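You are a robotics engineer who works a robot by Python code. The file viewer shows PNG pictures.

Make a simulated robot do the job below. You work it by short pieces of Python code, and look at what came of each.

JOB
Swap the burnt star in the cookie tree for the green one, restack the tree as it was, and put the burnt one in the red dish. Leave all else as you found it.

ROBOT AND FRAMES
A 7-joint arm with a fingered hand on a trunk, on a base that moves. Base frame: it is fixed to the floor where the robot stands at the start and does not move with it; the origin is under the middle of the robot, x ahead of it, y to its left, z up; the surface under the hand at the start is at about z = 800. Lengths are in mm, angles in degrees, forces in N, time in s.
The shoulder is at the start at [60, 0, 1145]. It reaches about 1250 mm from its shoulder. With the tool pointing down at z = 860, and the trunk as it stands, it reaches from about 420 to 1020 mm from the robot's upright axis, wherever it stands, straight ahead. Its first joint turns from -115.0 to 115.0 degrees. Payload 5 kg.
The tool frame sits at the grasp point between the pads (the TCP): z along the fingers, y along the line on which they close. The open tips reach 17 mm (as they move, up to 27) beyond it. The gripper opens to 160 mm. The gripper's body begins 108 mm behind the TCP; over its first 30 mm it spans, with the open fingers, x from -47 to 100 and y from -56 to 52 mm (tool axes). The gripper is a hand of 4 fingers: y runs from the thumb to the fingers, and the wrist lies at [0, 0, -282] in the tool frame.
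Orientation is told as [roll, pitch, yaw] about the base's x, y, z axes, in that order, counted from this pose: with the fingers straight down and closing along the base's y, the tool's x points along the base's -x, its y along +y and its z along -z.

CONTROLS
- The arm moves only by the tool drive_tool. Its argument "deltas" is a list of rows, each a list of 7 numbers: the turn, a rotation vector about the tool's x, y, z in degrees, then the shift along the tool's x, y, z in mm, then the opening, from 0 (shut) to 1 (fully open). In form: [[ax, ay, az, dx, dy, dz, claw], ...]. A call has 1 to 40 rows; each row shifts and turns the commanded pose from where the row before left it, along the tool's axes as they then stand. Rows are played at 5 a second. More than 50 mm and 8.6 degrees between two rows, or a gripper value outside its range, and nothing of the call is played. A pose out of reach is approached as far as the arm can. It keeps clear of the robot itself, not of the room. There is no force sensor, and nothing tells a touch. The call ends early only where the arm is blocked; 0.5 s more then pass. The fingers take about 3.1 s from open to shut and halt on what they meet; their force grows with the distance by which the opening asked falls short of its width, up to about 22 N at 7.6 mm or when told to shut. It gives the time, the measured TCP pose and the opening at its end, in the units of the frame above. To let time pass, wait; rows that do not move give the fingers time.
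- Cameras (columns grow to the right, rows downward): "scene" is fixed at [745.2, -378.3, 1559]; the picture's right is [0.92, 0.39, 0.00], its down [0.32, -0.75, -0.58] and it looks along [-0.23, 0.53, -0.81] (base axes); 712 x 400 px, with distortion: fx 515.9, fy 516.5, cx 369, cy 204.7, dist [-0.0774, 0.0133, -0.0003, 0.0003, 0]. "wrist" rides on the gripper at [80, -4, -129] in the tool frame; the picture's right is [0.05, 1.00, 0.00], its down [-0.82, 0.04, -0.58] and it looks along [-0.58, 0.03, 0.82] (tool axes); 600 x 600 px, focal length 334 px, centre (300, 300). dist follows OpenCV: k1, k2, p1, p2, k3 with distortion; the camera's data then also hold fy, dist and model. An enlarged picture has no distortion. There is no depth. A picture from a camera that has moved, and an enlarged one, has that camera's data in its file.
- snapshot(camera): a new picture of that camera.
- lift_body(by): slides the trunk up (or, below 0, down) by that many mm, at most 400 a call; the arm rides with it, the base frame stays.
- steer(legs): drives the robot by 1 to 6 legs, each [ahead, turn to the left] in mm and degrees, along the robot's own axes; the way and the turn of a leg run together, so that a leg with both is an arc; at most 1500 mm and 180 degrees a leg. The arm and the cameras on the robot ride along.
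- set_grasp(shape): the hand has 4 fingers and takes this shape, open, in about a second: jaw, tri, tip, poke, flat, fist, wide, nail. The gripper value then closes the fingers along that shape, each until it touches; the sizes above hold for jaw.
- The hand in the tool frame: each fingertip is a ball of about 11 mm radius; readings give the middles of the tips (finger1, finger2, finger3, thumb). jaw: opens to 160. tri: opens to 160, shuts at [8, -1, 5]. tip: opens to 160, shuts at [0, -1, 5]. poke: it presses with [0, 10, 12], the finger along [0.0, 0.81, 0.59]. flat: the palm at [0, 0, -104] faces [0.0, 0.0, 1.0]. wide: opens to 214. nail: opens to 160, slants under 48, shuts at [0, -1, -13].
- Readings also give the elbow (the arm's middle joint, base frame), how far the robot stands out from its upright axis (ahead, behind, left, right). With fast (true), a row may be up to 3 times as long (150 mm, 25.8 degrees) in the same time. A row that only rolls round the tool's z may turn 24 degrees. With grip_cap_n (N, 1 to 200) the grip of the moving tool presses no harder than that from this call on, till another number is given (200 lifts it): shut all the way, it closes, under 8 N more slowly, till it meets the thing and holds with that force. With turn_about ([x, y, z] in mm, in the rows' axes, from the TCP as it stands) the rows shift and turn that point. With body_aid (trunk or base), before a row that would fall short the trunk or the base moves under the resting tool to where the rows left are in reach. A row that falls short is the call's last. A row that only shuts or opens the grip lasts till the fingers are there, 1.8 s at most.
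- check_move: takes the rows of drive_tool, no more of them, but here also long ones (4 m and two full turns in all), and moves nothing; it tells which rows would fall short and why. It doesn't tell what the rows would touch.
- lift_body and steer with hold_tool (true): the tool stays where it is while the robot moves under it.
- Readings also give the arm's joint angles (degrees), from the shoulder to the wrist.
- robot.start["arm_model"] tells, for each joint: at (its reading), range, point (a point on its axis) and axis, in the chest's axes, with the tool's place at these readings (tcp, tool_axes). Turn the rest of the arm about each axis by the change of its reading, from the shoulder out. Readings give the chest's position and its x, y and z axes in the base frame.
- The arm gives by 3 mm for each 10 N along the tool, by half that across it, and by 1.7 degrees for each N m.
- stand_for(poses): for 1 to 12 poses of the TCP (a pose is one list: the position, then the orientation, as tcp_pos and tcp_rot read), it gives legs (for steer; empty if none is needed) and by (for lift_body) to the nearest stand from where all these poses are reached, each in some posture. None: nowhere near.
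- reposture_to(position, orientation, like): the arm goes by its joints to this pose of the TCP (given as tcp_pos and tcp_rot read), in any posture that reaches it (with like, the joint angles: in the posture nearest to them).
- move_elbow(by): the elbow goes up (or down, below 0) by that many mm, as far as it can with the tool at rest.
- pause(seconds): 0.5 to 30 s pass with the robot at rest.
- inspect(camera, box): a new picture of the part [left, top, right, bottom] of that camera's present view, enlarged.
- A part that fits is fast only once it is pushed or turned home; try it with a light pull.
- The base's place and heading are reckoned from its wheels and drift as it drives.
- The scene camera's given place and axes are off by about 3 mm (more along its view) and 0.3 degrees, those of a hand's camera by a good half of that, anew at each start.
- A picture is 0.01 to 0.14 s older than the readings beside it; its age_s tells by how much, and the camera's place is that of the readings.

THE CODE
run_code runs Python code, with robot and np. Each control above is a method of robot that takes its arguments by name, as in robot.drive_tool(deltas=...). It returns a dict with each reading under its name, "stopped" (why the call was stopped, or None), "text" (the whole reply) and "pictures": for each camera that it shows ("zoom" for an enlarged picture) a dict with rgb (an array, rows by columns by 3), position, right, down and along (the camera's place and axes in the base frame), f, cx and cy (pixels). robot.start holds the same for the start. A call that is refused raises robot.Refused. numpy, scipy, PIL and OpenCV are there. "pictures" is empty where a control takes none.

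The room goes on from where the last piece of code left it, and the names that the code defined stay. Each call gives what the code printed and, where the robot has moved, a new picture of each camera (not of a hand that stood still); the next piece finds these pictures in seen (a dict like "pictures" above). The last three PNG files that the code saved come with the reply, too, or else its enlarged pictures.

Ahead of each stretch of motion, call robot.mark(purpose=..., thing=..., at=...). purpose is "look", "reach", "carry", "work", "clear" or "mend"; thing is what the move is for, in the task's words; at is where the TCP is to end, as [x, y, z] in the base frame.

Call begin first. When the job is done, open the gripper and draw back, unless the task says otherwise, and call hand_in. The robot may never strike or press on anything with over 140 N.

Request:
begin()

```text
The code runs in /workdir/runs/start0.
time_s: 0.0
tcp_pos: [637.2, -37.0, 1112.8]
tcp_rot: [0.2, 0.0, 0.0]
width: 159.9
shape: jaw
fingertips: [[30.2, 89.9, 6.8], [-0.1, 89.6, 6.3], [-29.7, 90.4, 6.1], [0.3, -92.1, 3.7]]
joint angles: [24.5, 16.3, 24.5, 108.8, -8.0, 56.5, -86.4]
elbow: [230.1, -55.7, 1612.8]
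trunk travel left (down, up): [-500.0, 490.0]
robot x, y, heading: [-0.6, -3.1, 0.0]
stands out: [691.0, 310.0, 350.0, 350.0]
chest position: [-1.9, 0.9, 1144.9]
chest axes: [[1.0, 0.0, -0.0001], [0.0, 1.0, 0.0], [0.0001, 0.0, 1.0]]
at 0 s; pictures: scene, wrist
```

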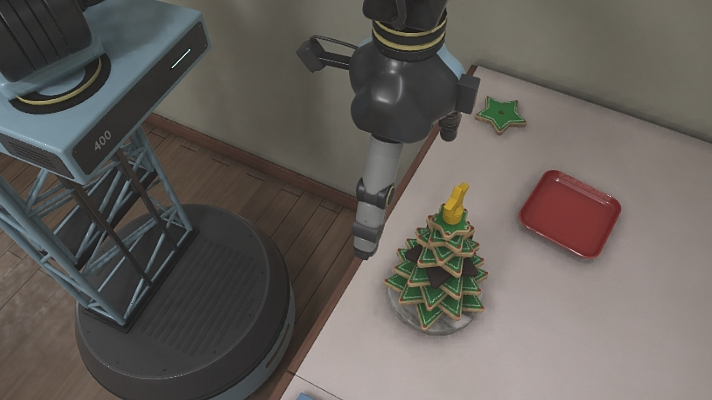

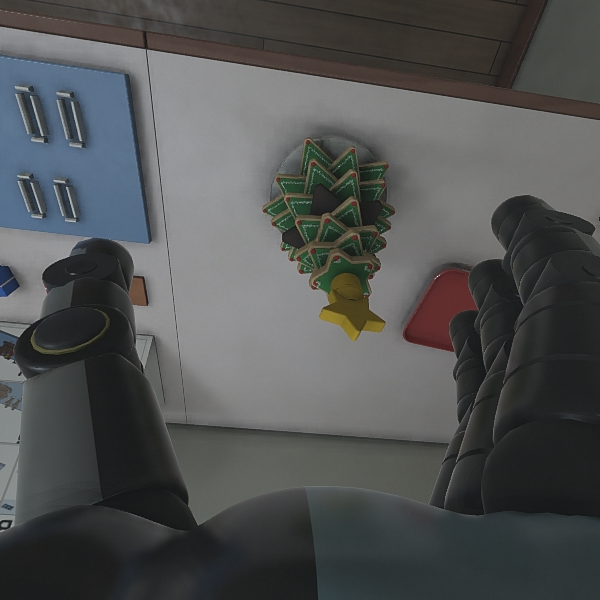

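```python
import numpy as np, json
from PIL import Image
print(robot.start.keys())
for k,v in robot.start.items():
    if k not in('pictures',): print(k, v if k!='text' else '')
for c,p in robot.start['pictures'].items():
    print(c,{k:v for k,v in p.items() if k!='rgb'})
r1=robot.inspect(camera='scene',box=[370,170,510,345])
r2=robot.inspect(camera='wrist',box=[240,120,420,350])
r3=robot.inspect(camera='scene',box=[460,80,640,270])
for r in (r1,r2,r3):
    p=r['pictures']['zoom'];print(p['rgb'].shape,{k:v for k,v in p.items() if k!='rgb'})
```

```text
dict_keys(['stopped', 'text', 'time_s', 'tcp_pos', 'tcp_rot', 'width', 'shape', 'fingertips', 'joint angles', 'elbow', 'trunk travel left (down, up)', 'robot x, y, heading', 'stands out', 'chest position', 'chest axes', 'pictures', 'arm_model'])
stopped None
text 
time_s 0.0
tcp_pos [637.2, -37.0, 1112.8]
tcp_rot [0.2, 0.0, 0.0]
width 159.9
shape jaw
fingertips [[30.2, 89.9, 6.8], [-0.1, 89.6, 6.3], [-29.7, 90.4, 6.1], [0.3, -92.1, 3.7]]
joint angles [24.5, 16.3, 24.5, 108.8, -8.0, 56.5, -86.4]
elbow [230.1, -55.7, 1612.8]
trunk travel left (down, up) [-500.0, 490.0]
robot x, y, heading [-0.6, -3.1, 0.0]
stands out [691.0, 310.0, 350.0, 350.0]
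chest position [-1.9, 0.9, 1144.9]
chest axes [[1.0, 0.0, -0.0001], [0.0, 1.0, 0.0], [0.0001, 0.0, 1.0]]
arm_model {'at': [24.48, 16.34, 24.5, 108.8, -7.98, 56.52, -86.45], 'range': [[-112.0, 112.0], [-18.0, 155.0], [-147.0, 147.0], [2.0, 147.0], [-164.0, 164.0], [-115.0, 115.0], [-172.0, 172.0]], 'point': [[59.9, 0.0, -99.9], [59.9, 0.0, 0.1], [98.3, -17.5, 143.8], [229.5, -57.6, 468.1], [376.2, -54.4, 422.4], [637.0, -38.0, 249.6], [637.0, -38.0, 179.6]], 'axis': [[0.0001, 0.0, -1.0], [0.4144, 0.9101, 0.0001], [0.256, -0.1167, 0.9596], [0.0149, 0.9931, 0.1167], [0.8325, 0.0523, -0.5515], [-0.0621, 0.9981, 0.001], [0.0, 0.001, -1.0]], 'slides': [False, False, False, False, False, False, False], 'tcp': [637.0, -37.8, -32.1], 'tool_axes': [[-1.0, -0.0001, 0.0], [-0.0001, 1.0, 0.001], [0.0, 0.001, -1.0]]}
scene {'position': array([ 745.2, -378.3, 1559. ]), 'right': array([0.9212, 0.3891, 0.    ]), 'down': array([ 0.3169, -0.7504, -0.5801]), 'along': array([-0.2257,  0.5344, -0.8145]), 'f': 515.9, 'cx': 369.0, 'cy': 204.7, 'fy': 516.5, 'dist': array([-0.0774,  0.0133, -0.0003,  0.0003,  0.    ]), 'model': 'radial', 'age_s': 0.066}
wrist {'position': array([ 557.3,  -42.6, 1240.5]), 'right': array([-0.0519,  0.9987,  0.001 ]), 'down': array([0.8164, 0.0419, 0.5758]), 'along': array([ 0.575 ,  0.0308, -0.8175]), 'f': 334.4, 'cx': 300.0, 'cy': 300.0, 'age_s': 0.035}
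(398, 712, 3) {'position': array([ 745.2, -378.3, 1559. ]), 'right': array([0.9212, 0.3891, 0.    ]), 'down': array([ 0.3169, -0.7504, -0.5801]), 'along': array([-0.2257,  0.5344, -0.8145]), 'f': 1161.7, 'cx': 194.3, 'cy': 78.4, 'age_s': 0.066}
(600, 600, 3) {'position': array([ 557.3,  -42.6, 1240.5]), 'right': array([-0.0519,  0.9987,  0.001 ]), 'down': array([0.8164, 0.0419, 0.5758]), 'along': array([ 0.575 ,  0.0308, -0.8175]), 'f': 872.3, 'cx': 221.7, 'cy': 469.6, 'age_s': 0.035}
(398, 712, 3) {'position': array([ 745.2, -378.3, 1559. ]), 'right': array([0.9212, 0.3891, 0.    ]), 'down': array([ 0.3169, -0.7504, -0.5801]), 'along': array([-0.2257,  0.5344, -0.8145]), 'f': 1055.1, 'cx': -21.6, 'cy': 261.0, 'age_s': 0.066}
at 0 s; pictures: 002_zoom.png, 003_zoom.png, 004_zoom.png
```

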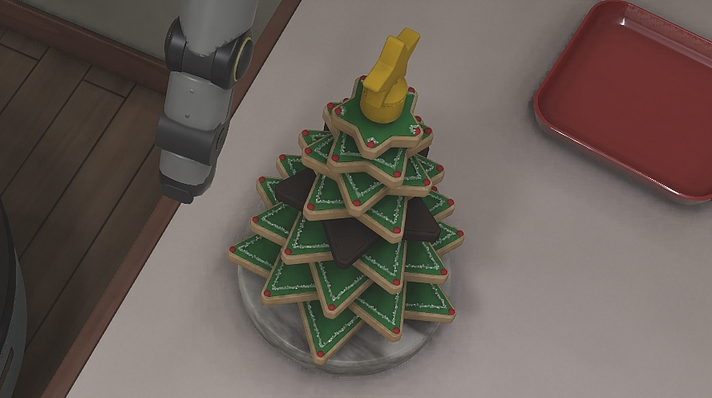

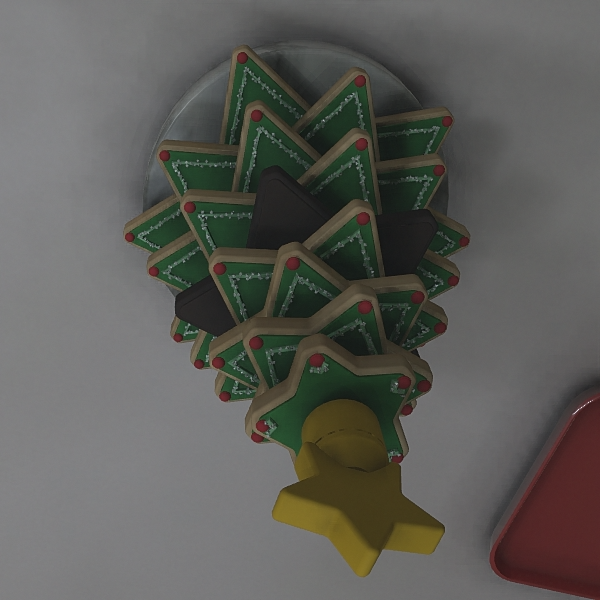

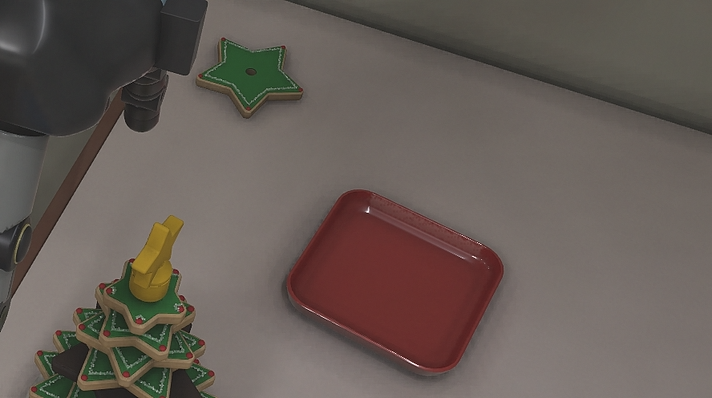

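```python
Z={}
def zoom(name,cam,box,scale=1):
    r=robot.inspect(camera=cam,box=box)
    p=r['pictures']['zoom']; Z[name]=p
    im=Image.fromarray(p['rgb'])
    if scale!=1: im=im.resize((int(im.width*scale),int(im.height*scale)),Image.LANCZOS)
    im.save(name+'.png'); print(name,p['rgb'].shape,p['f'],p['cx'],p['cy'])
    return p
zoom('s_top','scene',[385,175,510,245],2)
zoom('s_mid','scene',[378,222,503,292],2)
zoom('s_low','scene',[378,270,503,340],2)
```

```text
s_top (398, 712, 3) 2916.4 -90.2 168.7
s_mid (398, 712, 3) 2909.1 -50.0 -97.7
s_low (398, 712, 3) 2880.4 -47.4 -364.9
at 0 s; pictures: s_top.png, s_mid.png, s_low.png
```

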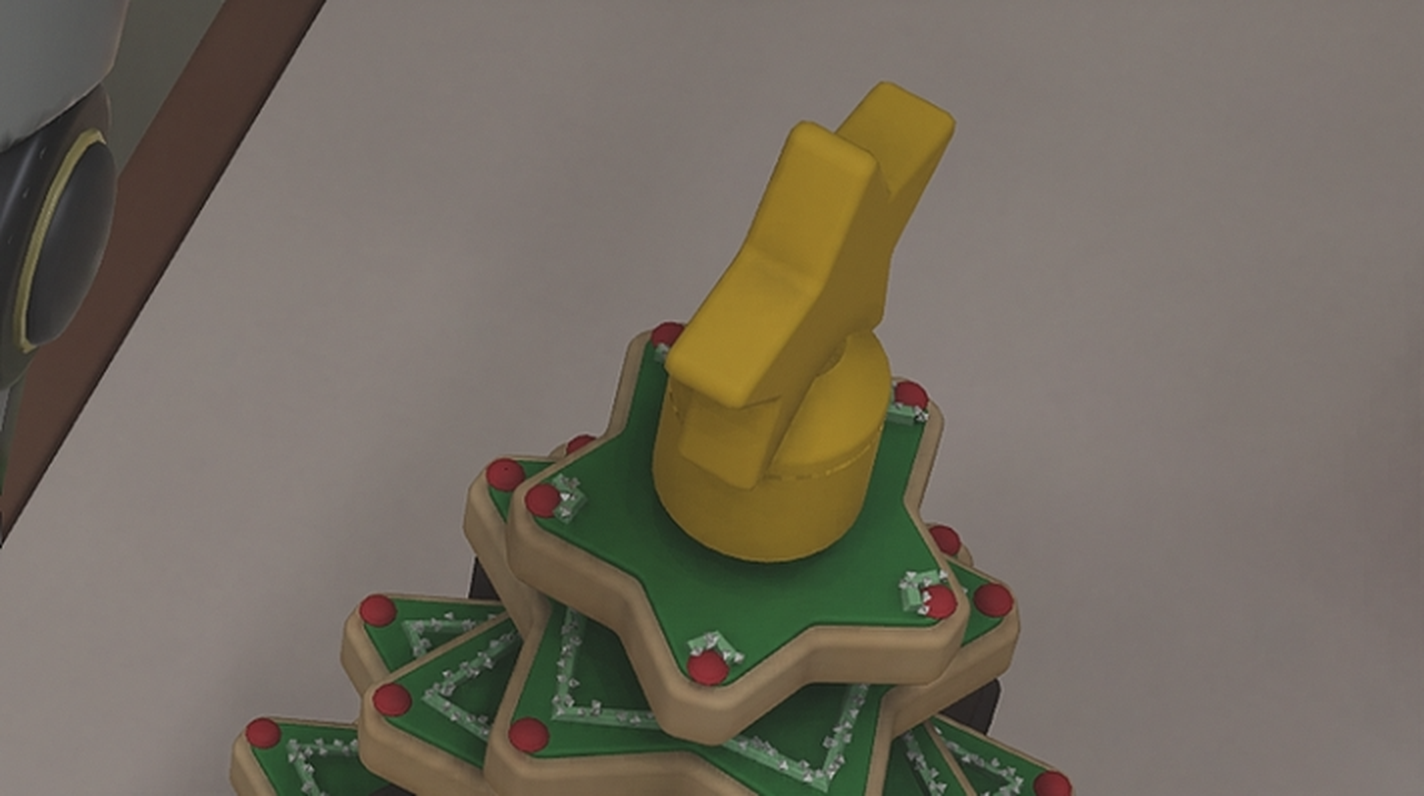

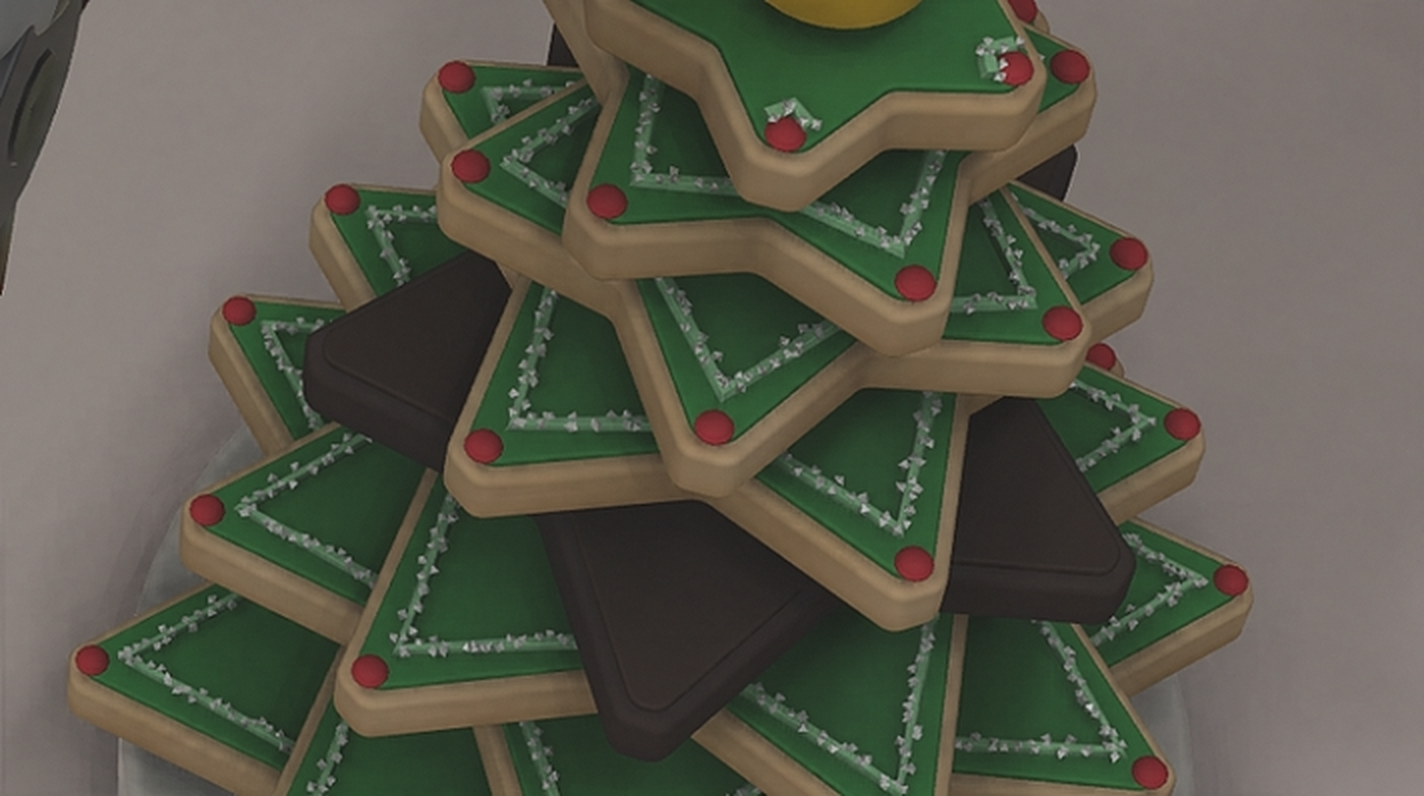

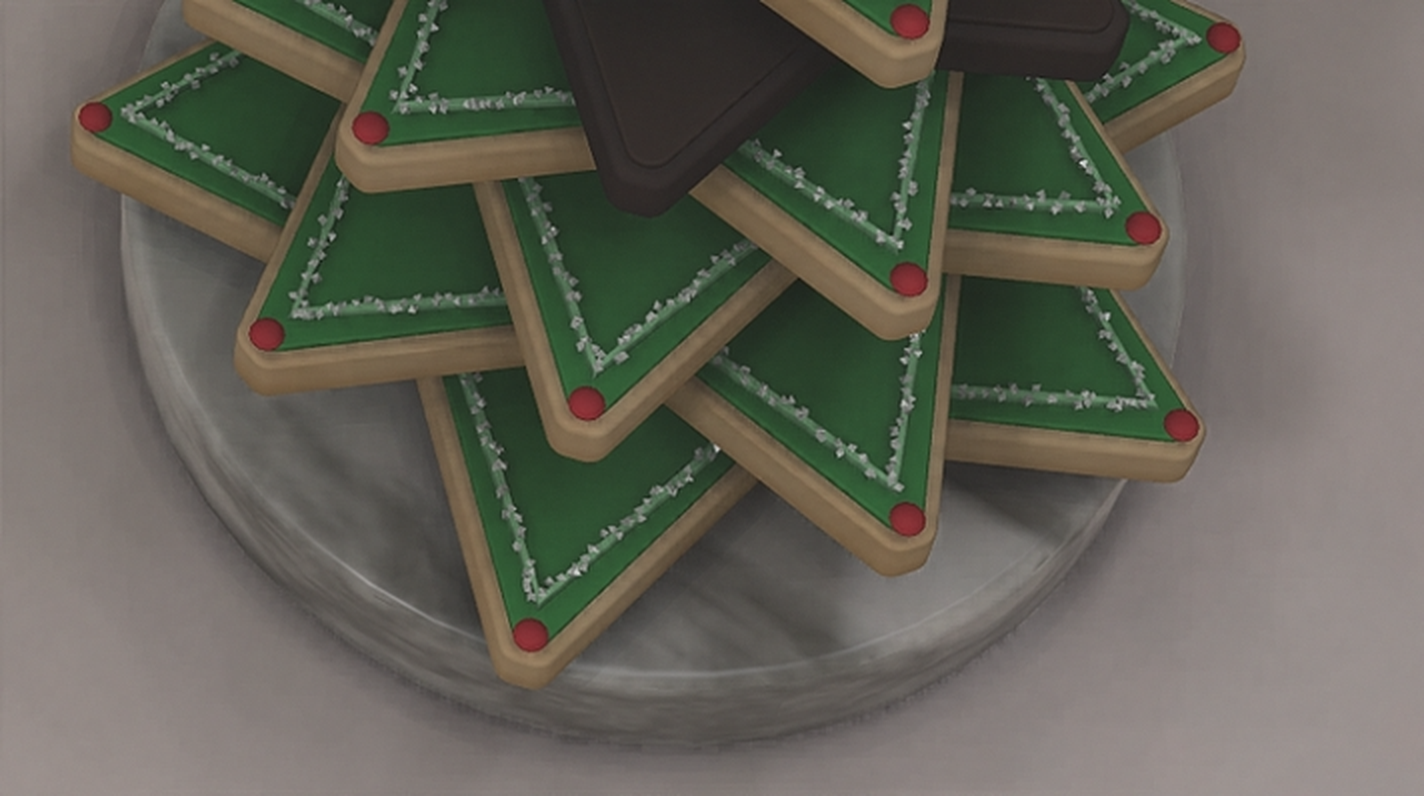

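```python
zoom('w_top','wrist',[295,240,395,340],2)
zoom('w_mid','wrist',[280,185,390,295],2)
zoom('w_low','wrist',[258,128,398,268],2)
```

```text
w_top (600, 600, 3) 2006.2 30.0 360.0
w_mid (600, 600, 3) 1823.9 109.1 627.3
w_low (600, 600, 3) 1433.0 180.0 737.1
at 0 s; pictures: w_top.png, w_mid.png, w_low.png
```

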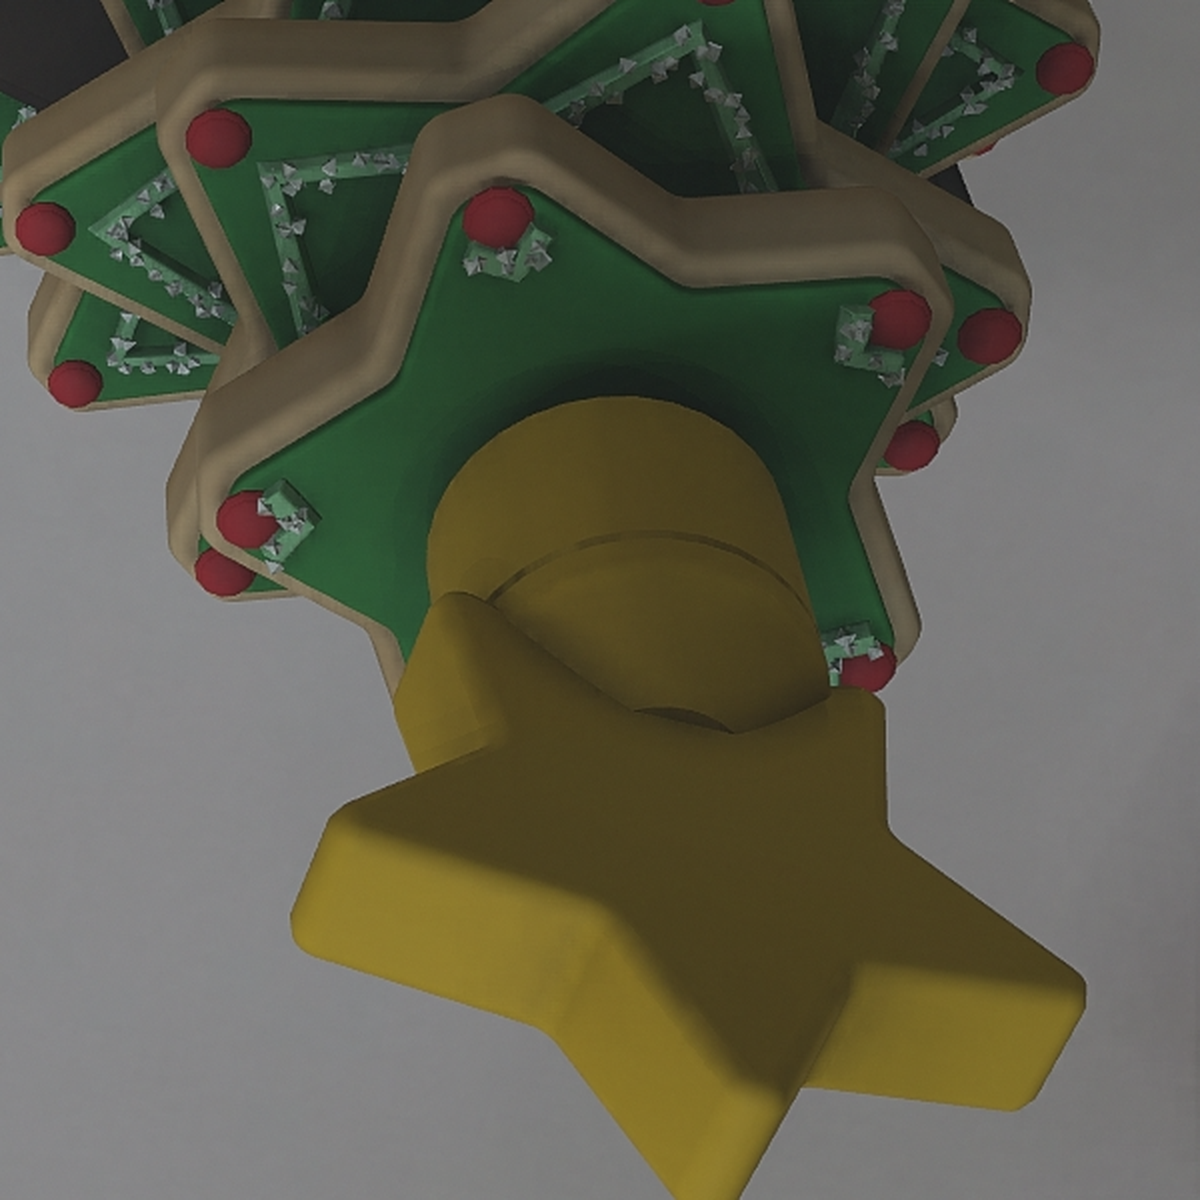

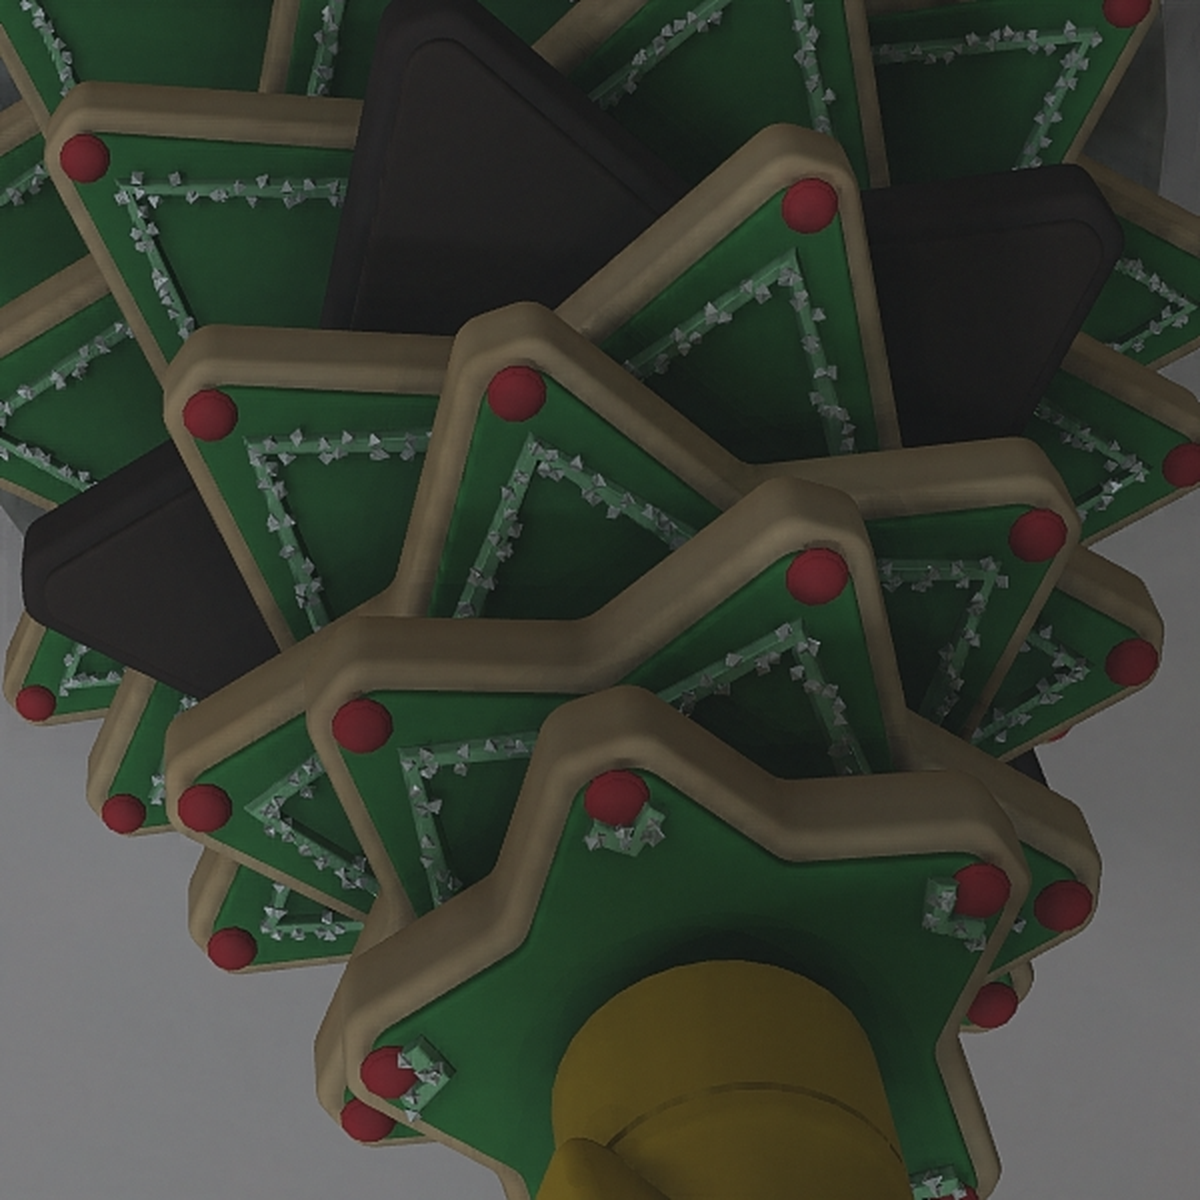

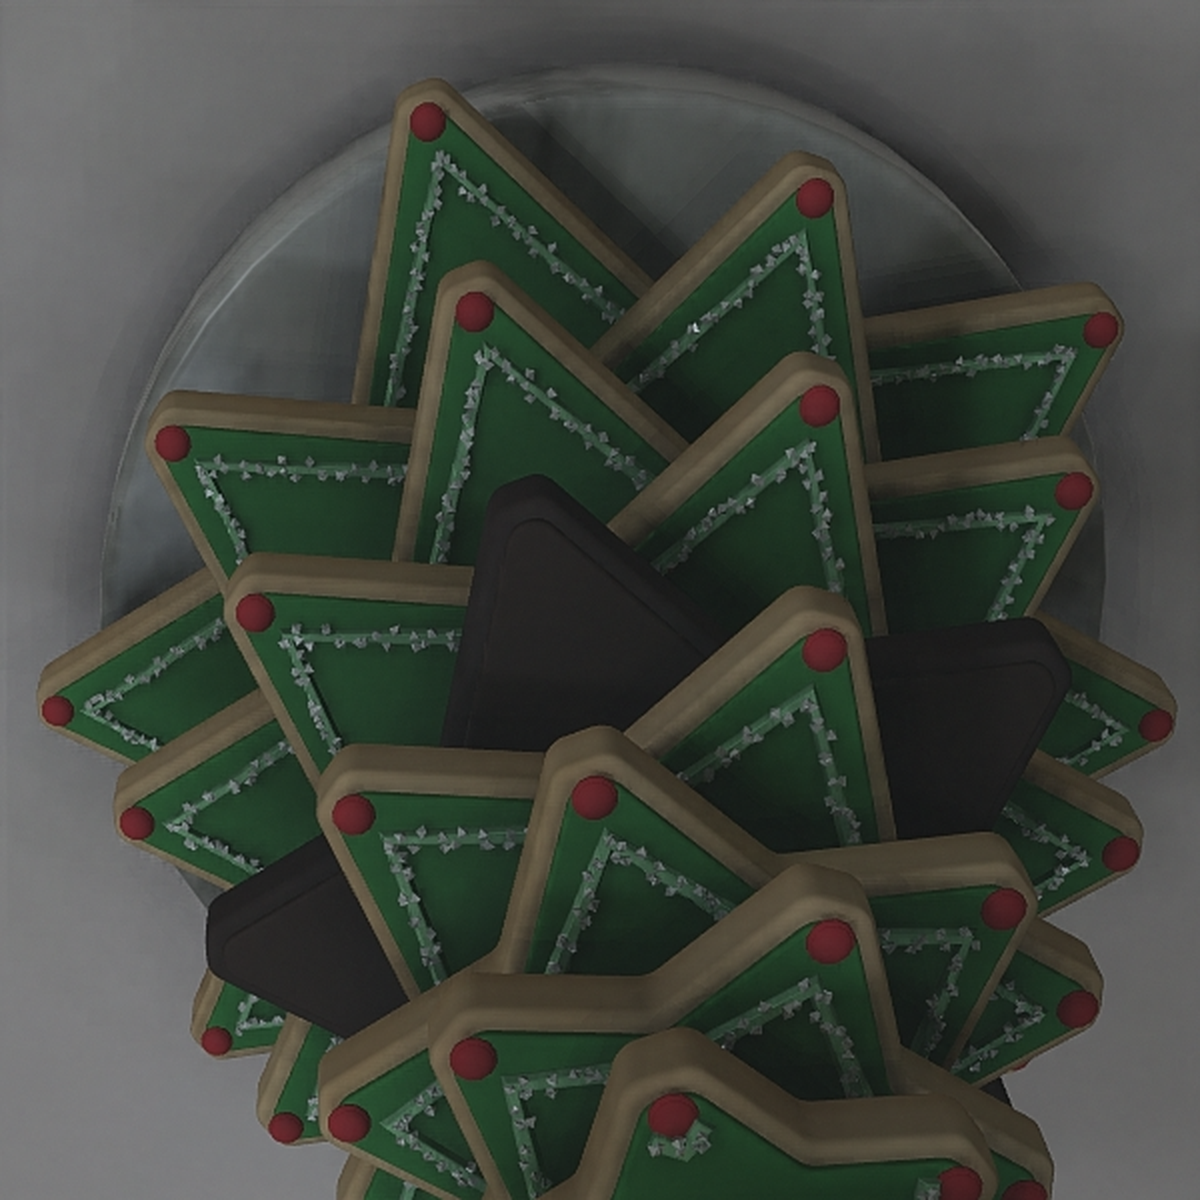

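```python
import cv2
from scipy import ndimage as ndi
from scipy.optimize import least_squares
def reddots(p,minA=30):
    im=p['rgb'].astype(float)
    m=(im[...,0]>1.7*im[...,1])&(im[...,0]>1.5*im[...,2])&(im[...,0]>45)
    m=ndi.binary_opening(m,iterations=1)
    l,n=ndi.label(m); out=[]
    for i in range(1,n+1):
        ys,xs=np.nonzero(l==i)
        if len(xs)<minA: continue
        out.append((round(xs.mean(),1),round(ys.mean(),1),len(xs),xs.max()-xs.min()+1,ys.max()-ys.min()+1))
    return out
def proj(p,X):
    X=np.atleast_2d(np.array(X,float))-p['position']
    x=X@p['right']/(X@p['along']); y=X@p['down']/(X@p['along'])
    if 'dist' in p and p['dist'] is not None:
        k1,k2,p1,p2,k3=p['dist']; r2=x*x+y*y; f=1+k1*r2+k2*r2**2+k3*r2**3
        x,y=x*f+2*p1*x*y+p2*(r2+2*x*x), y*f+p1*(r2+2*y*y)+2*p2*x*y
    return np.stack([p['cx']+p['f']*x,p['cy']+p.get('fy',p['f'])*y],-1)
def ray(p,u,v):
    x=(u-p['cx'])/p['f']; y=(v-p['cy'])/p.get('fy',p['f'])
    if 'dist' in p and p['dist'] is not None:
        x,y=cv2.undistortPoints(np.array([[[x,y]]],float),np.eye(3),np.array(p['dist']))[0,0]
    d=p['along']+x*p['right']+y*p['down']; return d/np.linalg.norm(d)
def onz(p,u,v,z):
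    d=ray(p,u,v); return p['position']+d*(z-p['position'][2])/d[2]
def tri(obs):
    A=np.zeros((3,3));b=np.zeros(3)
    for p,u,v in obs:
        d=ray(p,u,v);M=np.eye(3)-np.outer(d,d);A+=M;b+=M@p['position']
    X=np.linalg.solve(A,b)
    e=[np.linalg.norm(np.cross(X-p['position'],ray(p,u,v))) for p,u,v in obs]
    return X,e
for n in Z:
    print(n,[(2*a,2*b,c,int(d),int(e)) for a,b,c,d,e in [(float(x[0]),float(x[1]),*x[2:]) for x in reddots(Z[n])]])
```

```text
s_top [(666.4, 332.6, 127, 16, 12), (910.6, 393.6, 154, 16, 13), (577.6, 442.4, 58, 12, 9), (503.8, 473.6, 228, 19, 16), (541.0, 499.0, 210, 18, 16), (945.2, 538.6, 148, 15, 15), (993.4, 599.4, 237, 19, 16), (940.6, 601.4, 193, 16, 17), (376.2, 609.6, 206, 17, 15), (706.8, 667.8, 261, 20, 18), (390.4, 699.0, 231, 19, 16), (261.6, 732.0, 193, 17, 15), (527.0, 734.6, 254, 20, 17), (1052.4, 784.0, 179, 18, 12)]
s_mid [(1023.4, 8.6, 113, 15, 11), (1070.0, 65.8, 235, 19, 16), (1017.2, 68.0, 196, 15, 17), (454.8, 76.0, 203, 18, 15), (784.2, 134.4, 257, 20, 18), (468.8, 165.4, 233, 18, 16), (340.8, 198.4, 186, 16, 15), (605.4, 201.0, 250, 20, 16), (1129.0, 252.8, 218, 18, 16), (914.8, 283.0, 268, 20, 18), (237.4, 309.8, 168, 16, 13), (1062.4, 322.6, 241, 19, 16), (1100.6, 355.4, 132, 15, 13), (1182.2, 423.4, 204, 17, 16), (713.4, 427.6, 255, 19, 17), (481.8, 445.4, 239, 19, 17), (205.4, 509.2, 196, 16, 16), (913.8, 563.6, 249, 19, 17), (1230.6, 579.4, 188, 16, 16), (90.4, 659.6, 177, 16, 15), (368.6, 670.8, 223, 18, 16), (1149.6, 772.0, 212, 17, 16)]
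s_low [(909.6, 21.4, 244, 19, 17), (1223.4, 36.8, 184, 16, 15), (93.8, 116.2, 176, 16, 15), (369.2, 127.6, 216, 18, 16), (1143.4, 227.6, 208, 18, 16), (908.2, 279.2, 231, 18, 16), (265.2, 333.6, 206, 17, 15), (585.6, 403.4, 229, 18, 16), (1181.0, 424.6, 200, 16, 16), (907.0, 519.0, 226, 18, 16), (529.8, 635.2, 217, 17, 16)]
w_top [(1066.8, 68.4, 491, 26, 25), (216.0, 137.0, 703, 31, 29), (496.4, 215.8, 778, 34, 31), (42.4, 228.4, 568, 28, 26), (900.0, 317.4, 679, 30, 29), (991.6, 335.8, 606, 30, 27), (73.2, 383.6, 454, 26, 23), (911.8, 446.6, 464, 27, 23), (243.8, 520.6, 576, 30, 28), (221.0, 573.4, 461, 29, 24), (869.0, 670.4, 380, 27, 23)]
w_mid [(1125.6, 10.4, 243, 23, 13), (82.6, 157.0, 435, 23, 24), (809.2, 204.0, 574, 28, 27), (515.0, 392.0, 603, 28, 27), (208.0, 414.0, 501, 25, 25), (1183.2, 465.0, 300, 17, 21), (1038.2, 534.0, 530, 27, 25), (816.4, 574.6, 647, 30, 28), (1132.8, 662.2, 413, 24, 23), (33.8, 703.0, 250, 19, 16), (359.6, 724.8, 581, 28, 27), (614.8, 796.0, 642, 31, 27), (202.0, 807.6, 466, 25, 23), (122.0, 813.4, 305, 21, 19), (981.2, 888.8, 556, 27, 26), (1064.4, 905.4, 498, 27, 24), (229.8, 948.8, 368, 23, 20), (992.2, 1005.8, 386, 25, 21), (385.2, 1073.0, 473, 27, 25), (364.4, 1121.2, 382, 26, 22)]
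w_low [(426.4, 120.6, 246, 17, 18), (814.6, 196.6, 267, 18, 19), (473.2, 310.0, 278, 18, 19), (1100.8, 328.8, 214, 16, 17), (819.0, 404.4, 305, 20, 20), (170.8, 442.2, 226, 16, 17), (1073.6, 489.8, 251, 18, 18), (253.4, 611.6, 263, 18, 19), (824.0, 648.2, 347, 21, 21), (56.0, 710.2, 168, 15, 15), (1156.2, 724.8, 178, 15, 16), (593.0, 795.8, 368, 22, 21), (351.6, 813.6, 302, 20, 20), (134.8, 822.8, 201, 16, 17), (1121.0, 853.2, 207, 16, 17), (1004.2, 908.0, 323, 21, 20), (829.8, 940.0, 390, 23, 21), (1078.2, 1008.4, 250, 19, 18), (215.0, 1040.6, 148, 14, 13), (471.0, 1057.6, 349, 22, 20), (671.4, 1113.8, 386, 24, 21), (347.0, 1122.8, 285, 20, 18), (284.0, 1127.4, 177, 16, 14), (960.0, 1183.8, 285, 21, 16), (1025.8, 1191.2, 144, 20, 9)]
at 0 s; pictures: none, as the robot has not moved
```

```python
obs={
'S1':[('s_top',541,499,200),('s_top',666.4,334,128),('s_top',910.6,395,56),('s_top',939,601.4,344),('s_top',706.8,667.8,272),('w_top',496.4,215.8,200),('w_top',900,317.4,128),('w_top',245,520.6,272)],
'S2':[('s_mid',605.4,201,236),('s_mid',914.8,283,308),('s_mid',1070,65.8,20),('s_top',503.8,473.6,164),('w_top',216,137,236),('w_mid',816.4,574.6,164),('w_top',991,335.8,92),('w_top',222,571,308)],
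'S3':[('s_mid',468.8,165.4,200),('s_mid',713.4,427.6,272),('s_mid',1062.4,322.6,344),('w_mid',515,392,200),('w_mid',1038.2,534,128),('w_mid',992,1005,56),('w_mid',202,807.6,272)],
'S4':[('s_mid',454.8,76,164),('s_mid',481.8,445.4,236),('s_mid',913.8,563.6,308),('s_mid',1129,252.8,20),('w_mid',809.2,204,164),('w_mid',208,414,236),('w_mid',1132.8,662.2,92),('w_mid',229.8,948.8,308)],
'S6':[('s_mid',340.8,198.4,164),('s_mid',368.6,670.8,236),('s_low',908.2,279.2,308),('s_mid',1182.2,423.4,20),('w_low',819,404.4,164),('w_low',253.4,611.6,236),('w_low',1121,853.2,92),('w_low',284,1127.4,308)],
'S7':[('s_mid',205.4,509.2,200),('s_low',585.6,403.4,272),('s_low',1143.4,227.6,344),('w_low',473.2,310,200),('w_low',1073.6,489.8,128),('w_low',134.8,822.8,272)],
'S8':[('s_mid',237.4,309.8,164),('s_low',265.2,333.6,236),('s_low',907,519,308),('s_low',1223.4,36.8,20),('w_low',814.6,196.6,164),('w_low',170.8,442.2,236),('w_low',1156.2,724.8,92),('w_low',215,1040.6,308)],
'S9':[('s_low',93.8,116.2,200),('s_low',529.8,635.2,272),('s_low',1181,424.6,344),('w_low',426.4,120.6,200),('w_low',1100.8,328.8,128),('w_low',56,710.2,272)],
}
def fitstar(o,x0=(600,0,900,40,0)):
    def res(x):
        out=[]
        for n,u,v,a in o:
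            A=np.radians(a+x[4]);X=np.array([x[0]+x[3]*np.cos(A),x[1]+x[3]*np.sin(A),x[2]])
            p=Z[n];d=np.linalg.norm(X-p['position'])
            out+=list((proj(p,X)[0]-np.array([u,v])/2)*d/p['f'])
        return out
    s=least_squares(res,x0);return s.x,np.sqrt(np.mean(s.fun**2))
fit={}
for k,o in obs.items():
    x,e=fitstar(o);fit[k]=x;print(k,x.round(1),round(e,2))
```

```text
S1 [ 699.3    1.3 1011.5   23.9    3.4] 0.12
S2 [699.3   1.2 990.1  30.6   3.2] 0.08
S3 [699.3   1.3 968.9  37.5   3.3] 0.09
S4 [699.3   1.3 947.9  44.6   3.2] 0.11
S6 [699.4   1.3 905.5  58.6   3.2] 0.16
S7 [699.4   1.3 884.2  65.6   3.3] 0.17
S8 [699.5   1.3 862.9  72.6   3.2] 0.22
S9 [699.5   1.4 841.5  79.7   3.3] 0.2
at 0 s; pictures: none, as the robot has not moved
```

```python
zoom('s_green','scene',[450,82,560,144],2)
zoom('s_dish','scene',[490,160,670,265],2)
r=robot.snapshot(camera='scene'); S0=r['pictures']['scene']
r=robot.snapshot(camera='wrist'); W0=r['pictures']['wrist']
Image.fromarray(W0['rgb']).resize((1200,1200),Image.LANCZOS).save('w0.png')
print([(2*a,2*b,c) for a,b,c,d,e in [(float(x[0]),float(x[1]),*x[2:]) for x in reddots(Z['s_green'],15)]])
```

```text
s_green (398, 712, 3) 3226.5 -504.0 777.7
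s_dish (398, 712, 3) 1905.4 -439.5 168.9
[(488.4, 196.2, 94), (855.8, 245.8, 90), (348.2, 421.2, 106), (961.0, 506.8, 104), (641.4, 622.0, 113)]
at 0 s; pictures: s_green.png, s_dish.png, w0.png
```

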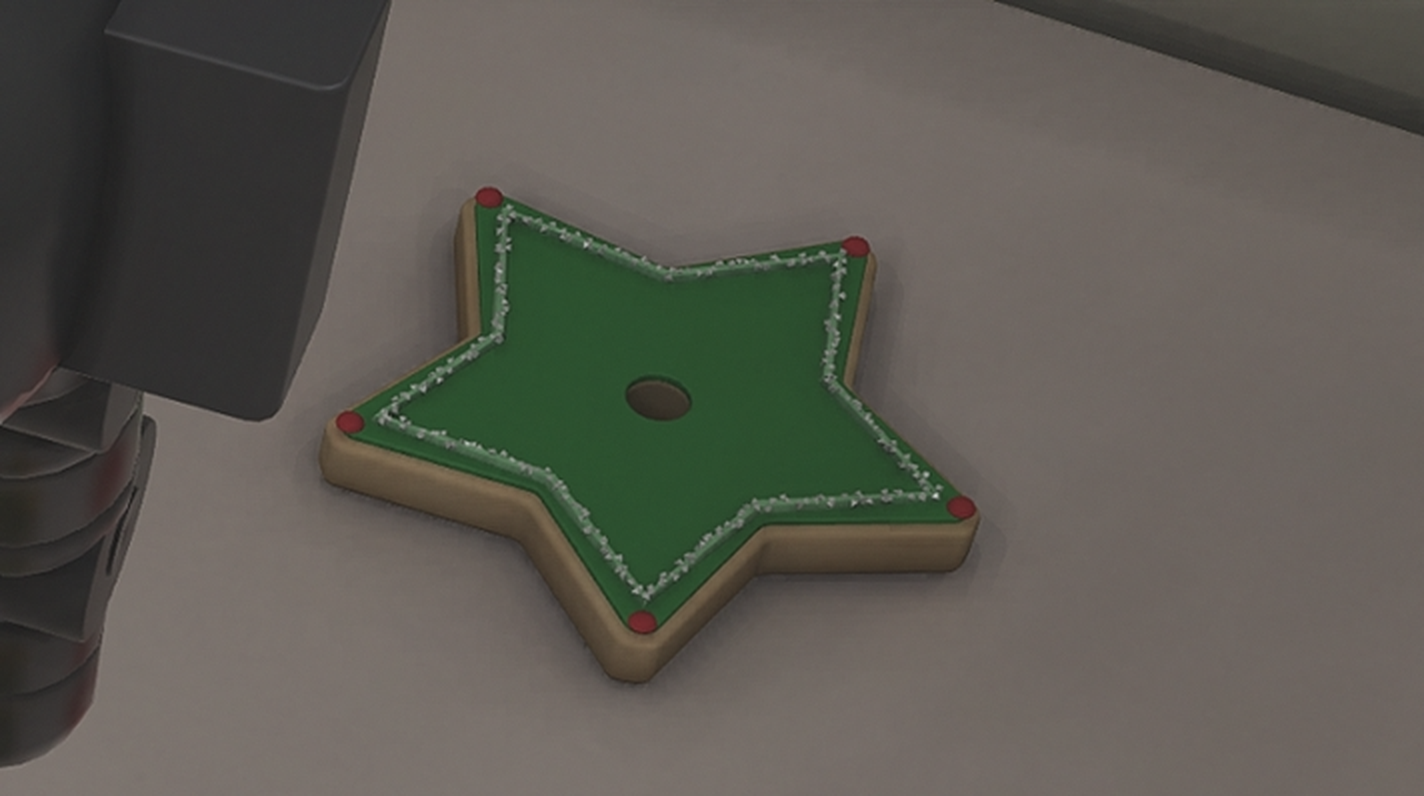

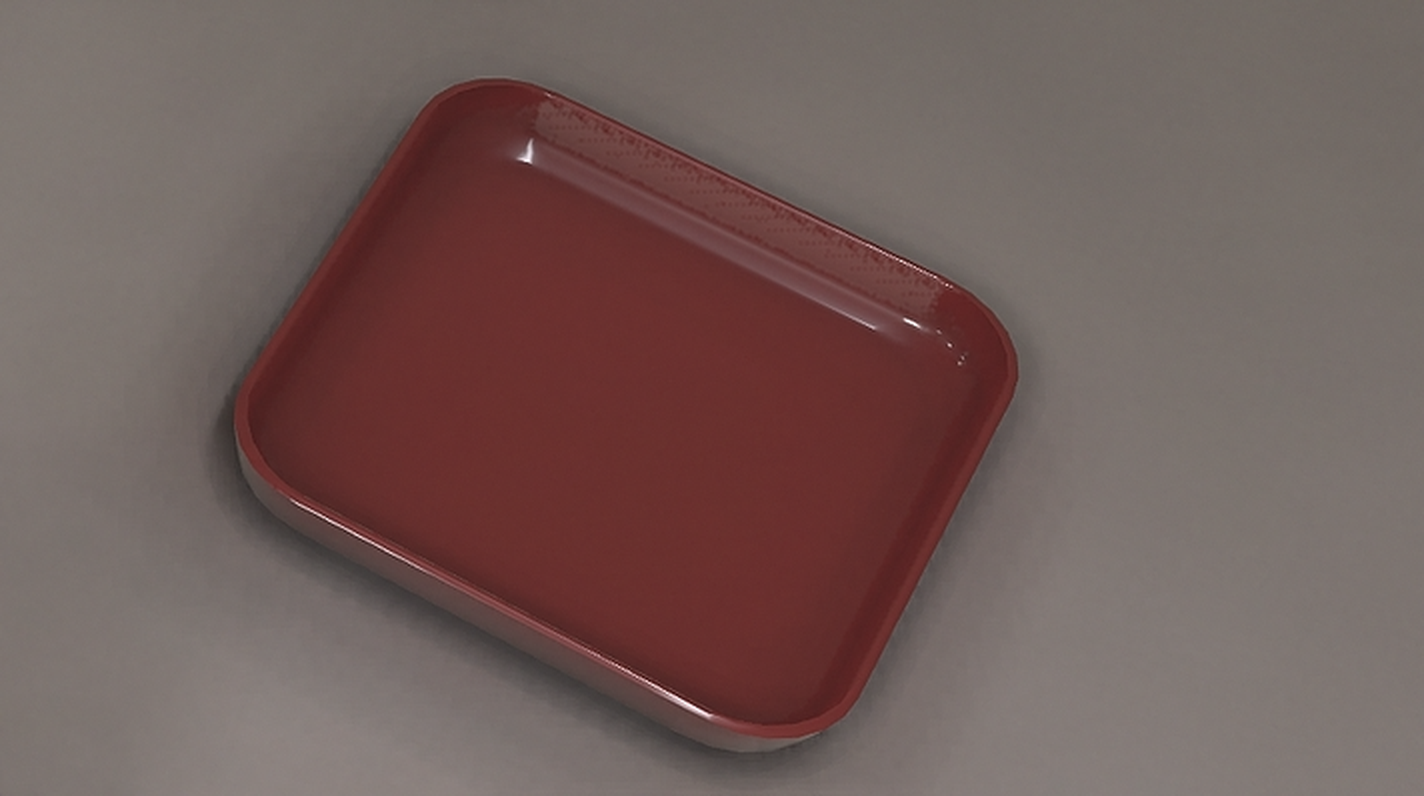

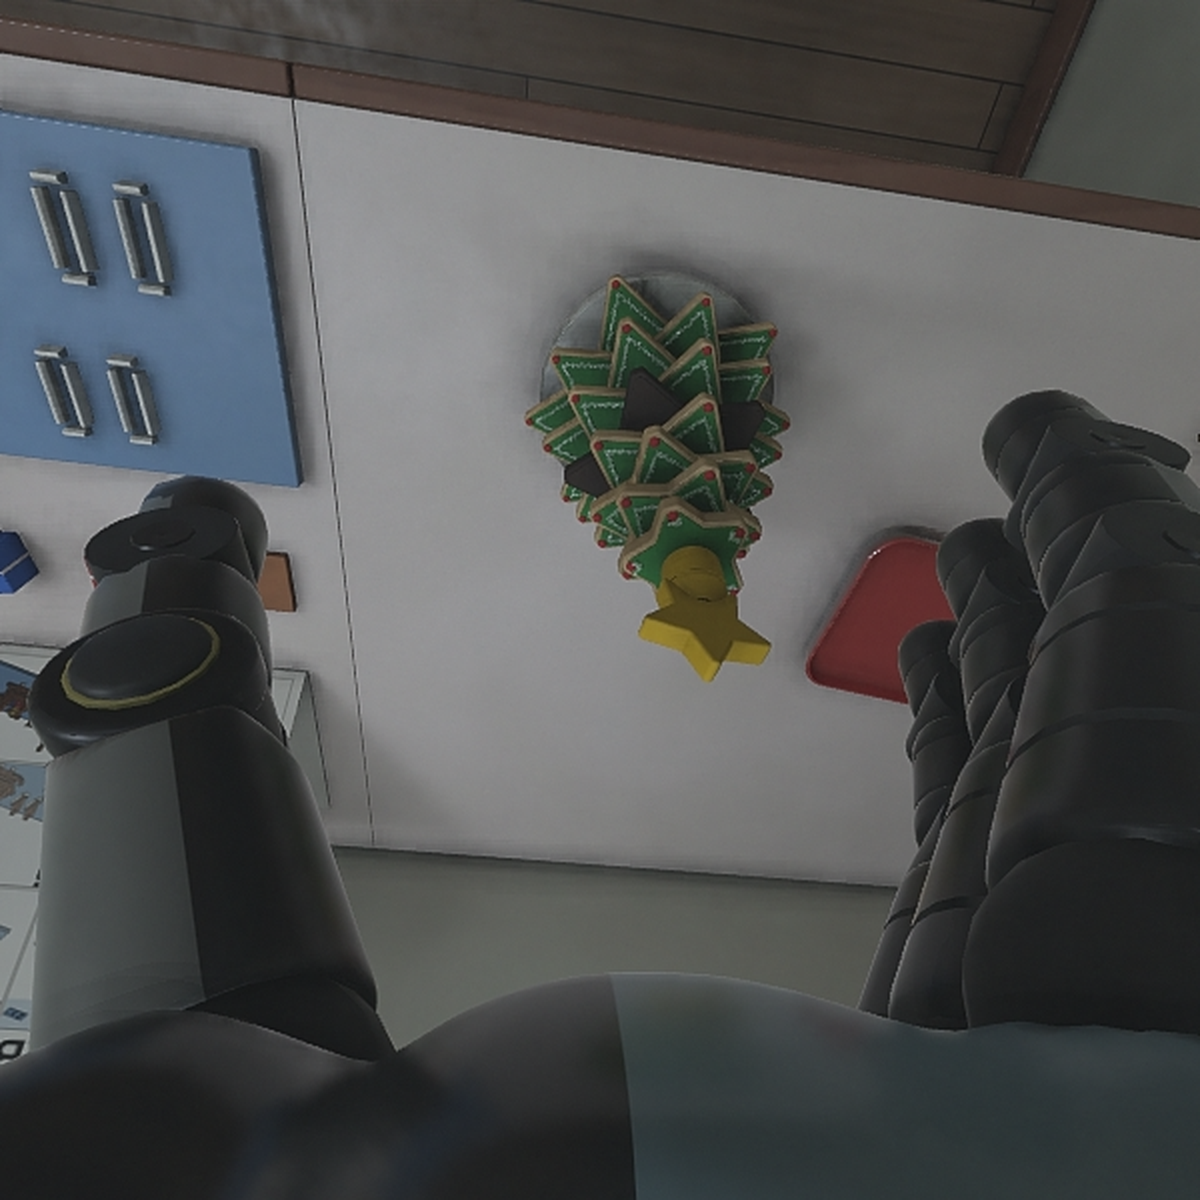

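```python
og=[('s_green',488.4,196.2,144),('s_green',855.8,245.8,72),('s_green',961,506.8,0),('s_green',641.4,622,288),('s_green',348.2,421.2,216)]
x,e=fitstar(og,(650,350,815,50,0));print(x.round(1),e)
p=Z['s_green']
for z in (808,812,816,820):
    P=np.array([onz(p,u/2,v/2,z) for _,u,v,a in og]);c=P.mean(0)
    print(z,c.round(1),np.linalg.norm(P-c,axis=1).round(1),np.degrees(np.arctan2(*(P-c)[:,1::-1].T)).round(1), 'hole',[ (onz(p,u/2,v/2,z-1)).round(1) for u,v in[(625,395),(692,402)]])
# table seam/edge points
print('seam/edge corner',tri([(S0,296,376),(W0,294/2,97/2)]))
zoom('s_corner','scene',[270,355,350,400],1)
zoom('w_corner','wrist',[110,20,180,90],1)
# topper
pt=Z['s_top'];pw=Z['w_top']
```

```text
[ 7.452e+02 -3.783e+02  1.559e+03 -0.000e+00  1.000e-01] 3.6100633484259785e-07
808 [697.8 435.7 808. ] [51.8 51.9 51.8 51.9 51.9] [ 137.4   65.5   -6.5  -78.6 -150.5] hole [array([692.7, 434.7, 807. ]), array([703.2, 437.4, 807. ])]
812 [698.1 431.4 812. ] [51.5 51.7 51.5 51.6 51.6] [ 137.4   65.5   -6.5  -78.6 -150.5] hole [array([693. , 430.4, 811. ]), array([703.5, 433.1, 811. ])]
816 [698.3 427.  816. ] [51.2 51.4 51.2 51.4 51.3] [ 137.4   65.5   -6.5  -78.6 -150.5] hole [array([693.3, 426.1, 815. ]), array([703.7, 428.7, 815. ])]
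820 [698.6 422.7 820. ] [51.  51.1 50.9 51.1 51.1] [ 137.4   65.5   -6.5  -78.6 -150.5] hole [array([693.6, 421.7, 819. ]), array([703.9, 424.4, 819. ])]
seam/edge corner (array([ 553.02758322, -206.03353844,  792.25128483]), [np.float64(1.3002544983719755), np.float64(1.300254498371813)])
s_corner (398, 712, 3) 4391.0 865.0 -1286.6
w_corner (600, 600, 3) 2866.1 1628.6 2400.0
at 0 s; pictures: s_corner.png, w_corner.png
```

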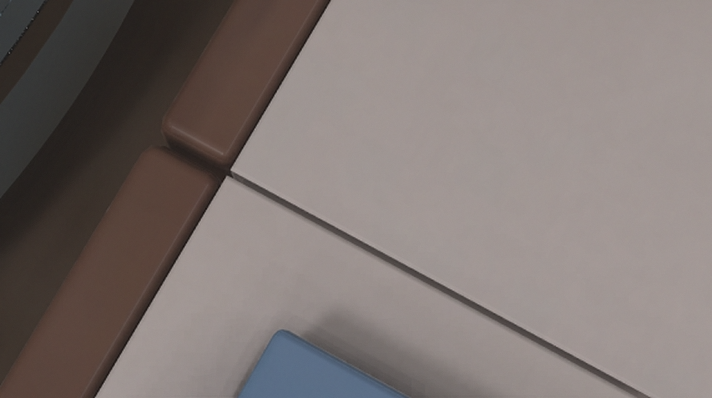

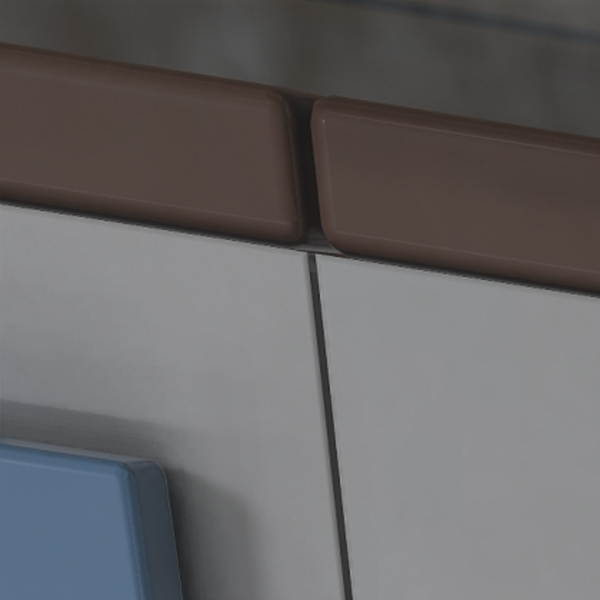

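```python
print('corner',tri([(Z['s_corner'],233,171),(Z['w_corner'],316,254)]))
pt=Z['s_top'];pw=Z['w_top']
# topper tips: -y arm: scene near tip corners (668,362),(745,403); wrist (335,815) near face, (300,940) far face
for nm,a,b in [('-y arm, -x face',(672,358),(335,818)),('-y arm,+x face',(745,400),(302,935)),('+y arm,-x face',(885,85),(1082,990)),('+y arm +x',(950,118),(1025,1102)),('top -x',(803,125),(770,1095))]:
    X,e=tri([(pt,a[0]/2,a[1]/2),(pw,b[0]/2,b[1]/2)]);print(nm,X.round(1),np.round(e,2))
def overlay(p,polys,name,scale=2,pts=None):
    im=np.array(Image.fromarray(p['rgb']).resize((p['rgb'].shape[1]*scale,p['rgb'].shape[0]*scale),Image.LANCZOS))
    im=np.clip(im*1.4,0,255).astype(np.uint8)
    cols=[(255,0,0),(0,255,255),(255,255,0),(255,0,255),(0,0,255),(255,255,255)]
    for i,P in enumerate(polys):
        uv=(proj(p,P)+0.5)*scale-0.5
        cv2.polylines(im,[np.round(uv*16).astype(np.int32)],True,cols[i%6],1,cv2.LINE_AA,4)
    Image.fromarray(im).save(name)
def circ(c,r,z,n=48):
    a=np.linspace(0,2*np.pi,n,endpoint=False);return np.stack([c[0]+r*np.cos(a),c[1]+r*np.sin(a),np.full(n,z)],-1)
def star(c,R,r,th,z):
    a=np.radians(th+36*np.arange(10));rr=np.array([R,r]*5);return np.stack([c[0]+rr*np.cos(a),c[1]+rr*np.sin(a),np.full(10,z)],-1)
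C=np.array([699.3,1.3])
overlay(pt,[circ(C,12.5,1011),circ(C,12.5,1030),star(C,30,18,203.3,1009),star(C,30,18,203.3,999)],'o1.png')
overlay(pw,[circ(C,12.5,1011),circ(C,12.5,1030),star(C,30,18,203.3,1009),star(C,30,18,203.3,999)],'o2.png')
G=np.array([698.1,431.4])
overlay(Z['s_green'],[circ(G,5.5,811),star(G,58,30,-6.5,810),star(G,58,30,-6.5,800)],'o3.png')
```

```text
corner (array([ 553.27932367, -204.97378799,  797.08342248]), [np.float64(0.4588349729031207), np.float64(0.4588349729028691)])
-y arm, -x face [ 690.1  -19.7 1060.8] [0.55 0.55]
-y arm,+x face [ 698.8  -21.  1060. ] [0.25 0.25]
+y arm,-x face [ 700.2   24.3 1060.4] [0.28 0.28]
+y arm +x [ 708.    22.2 1061.2] [0.16 0.16]
top -x [ 695.3    3.  1076.6] [0.18 0.18]
at 0 s; pictures: o1.png, o2.png, o3.png
```

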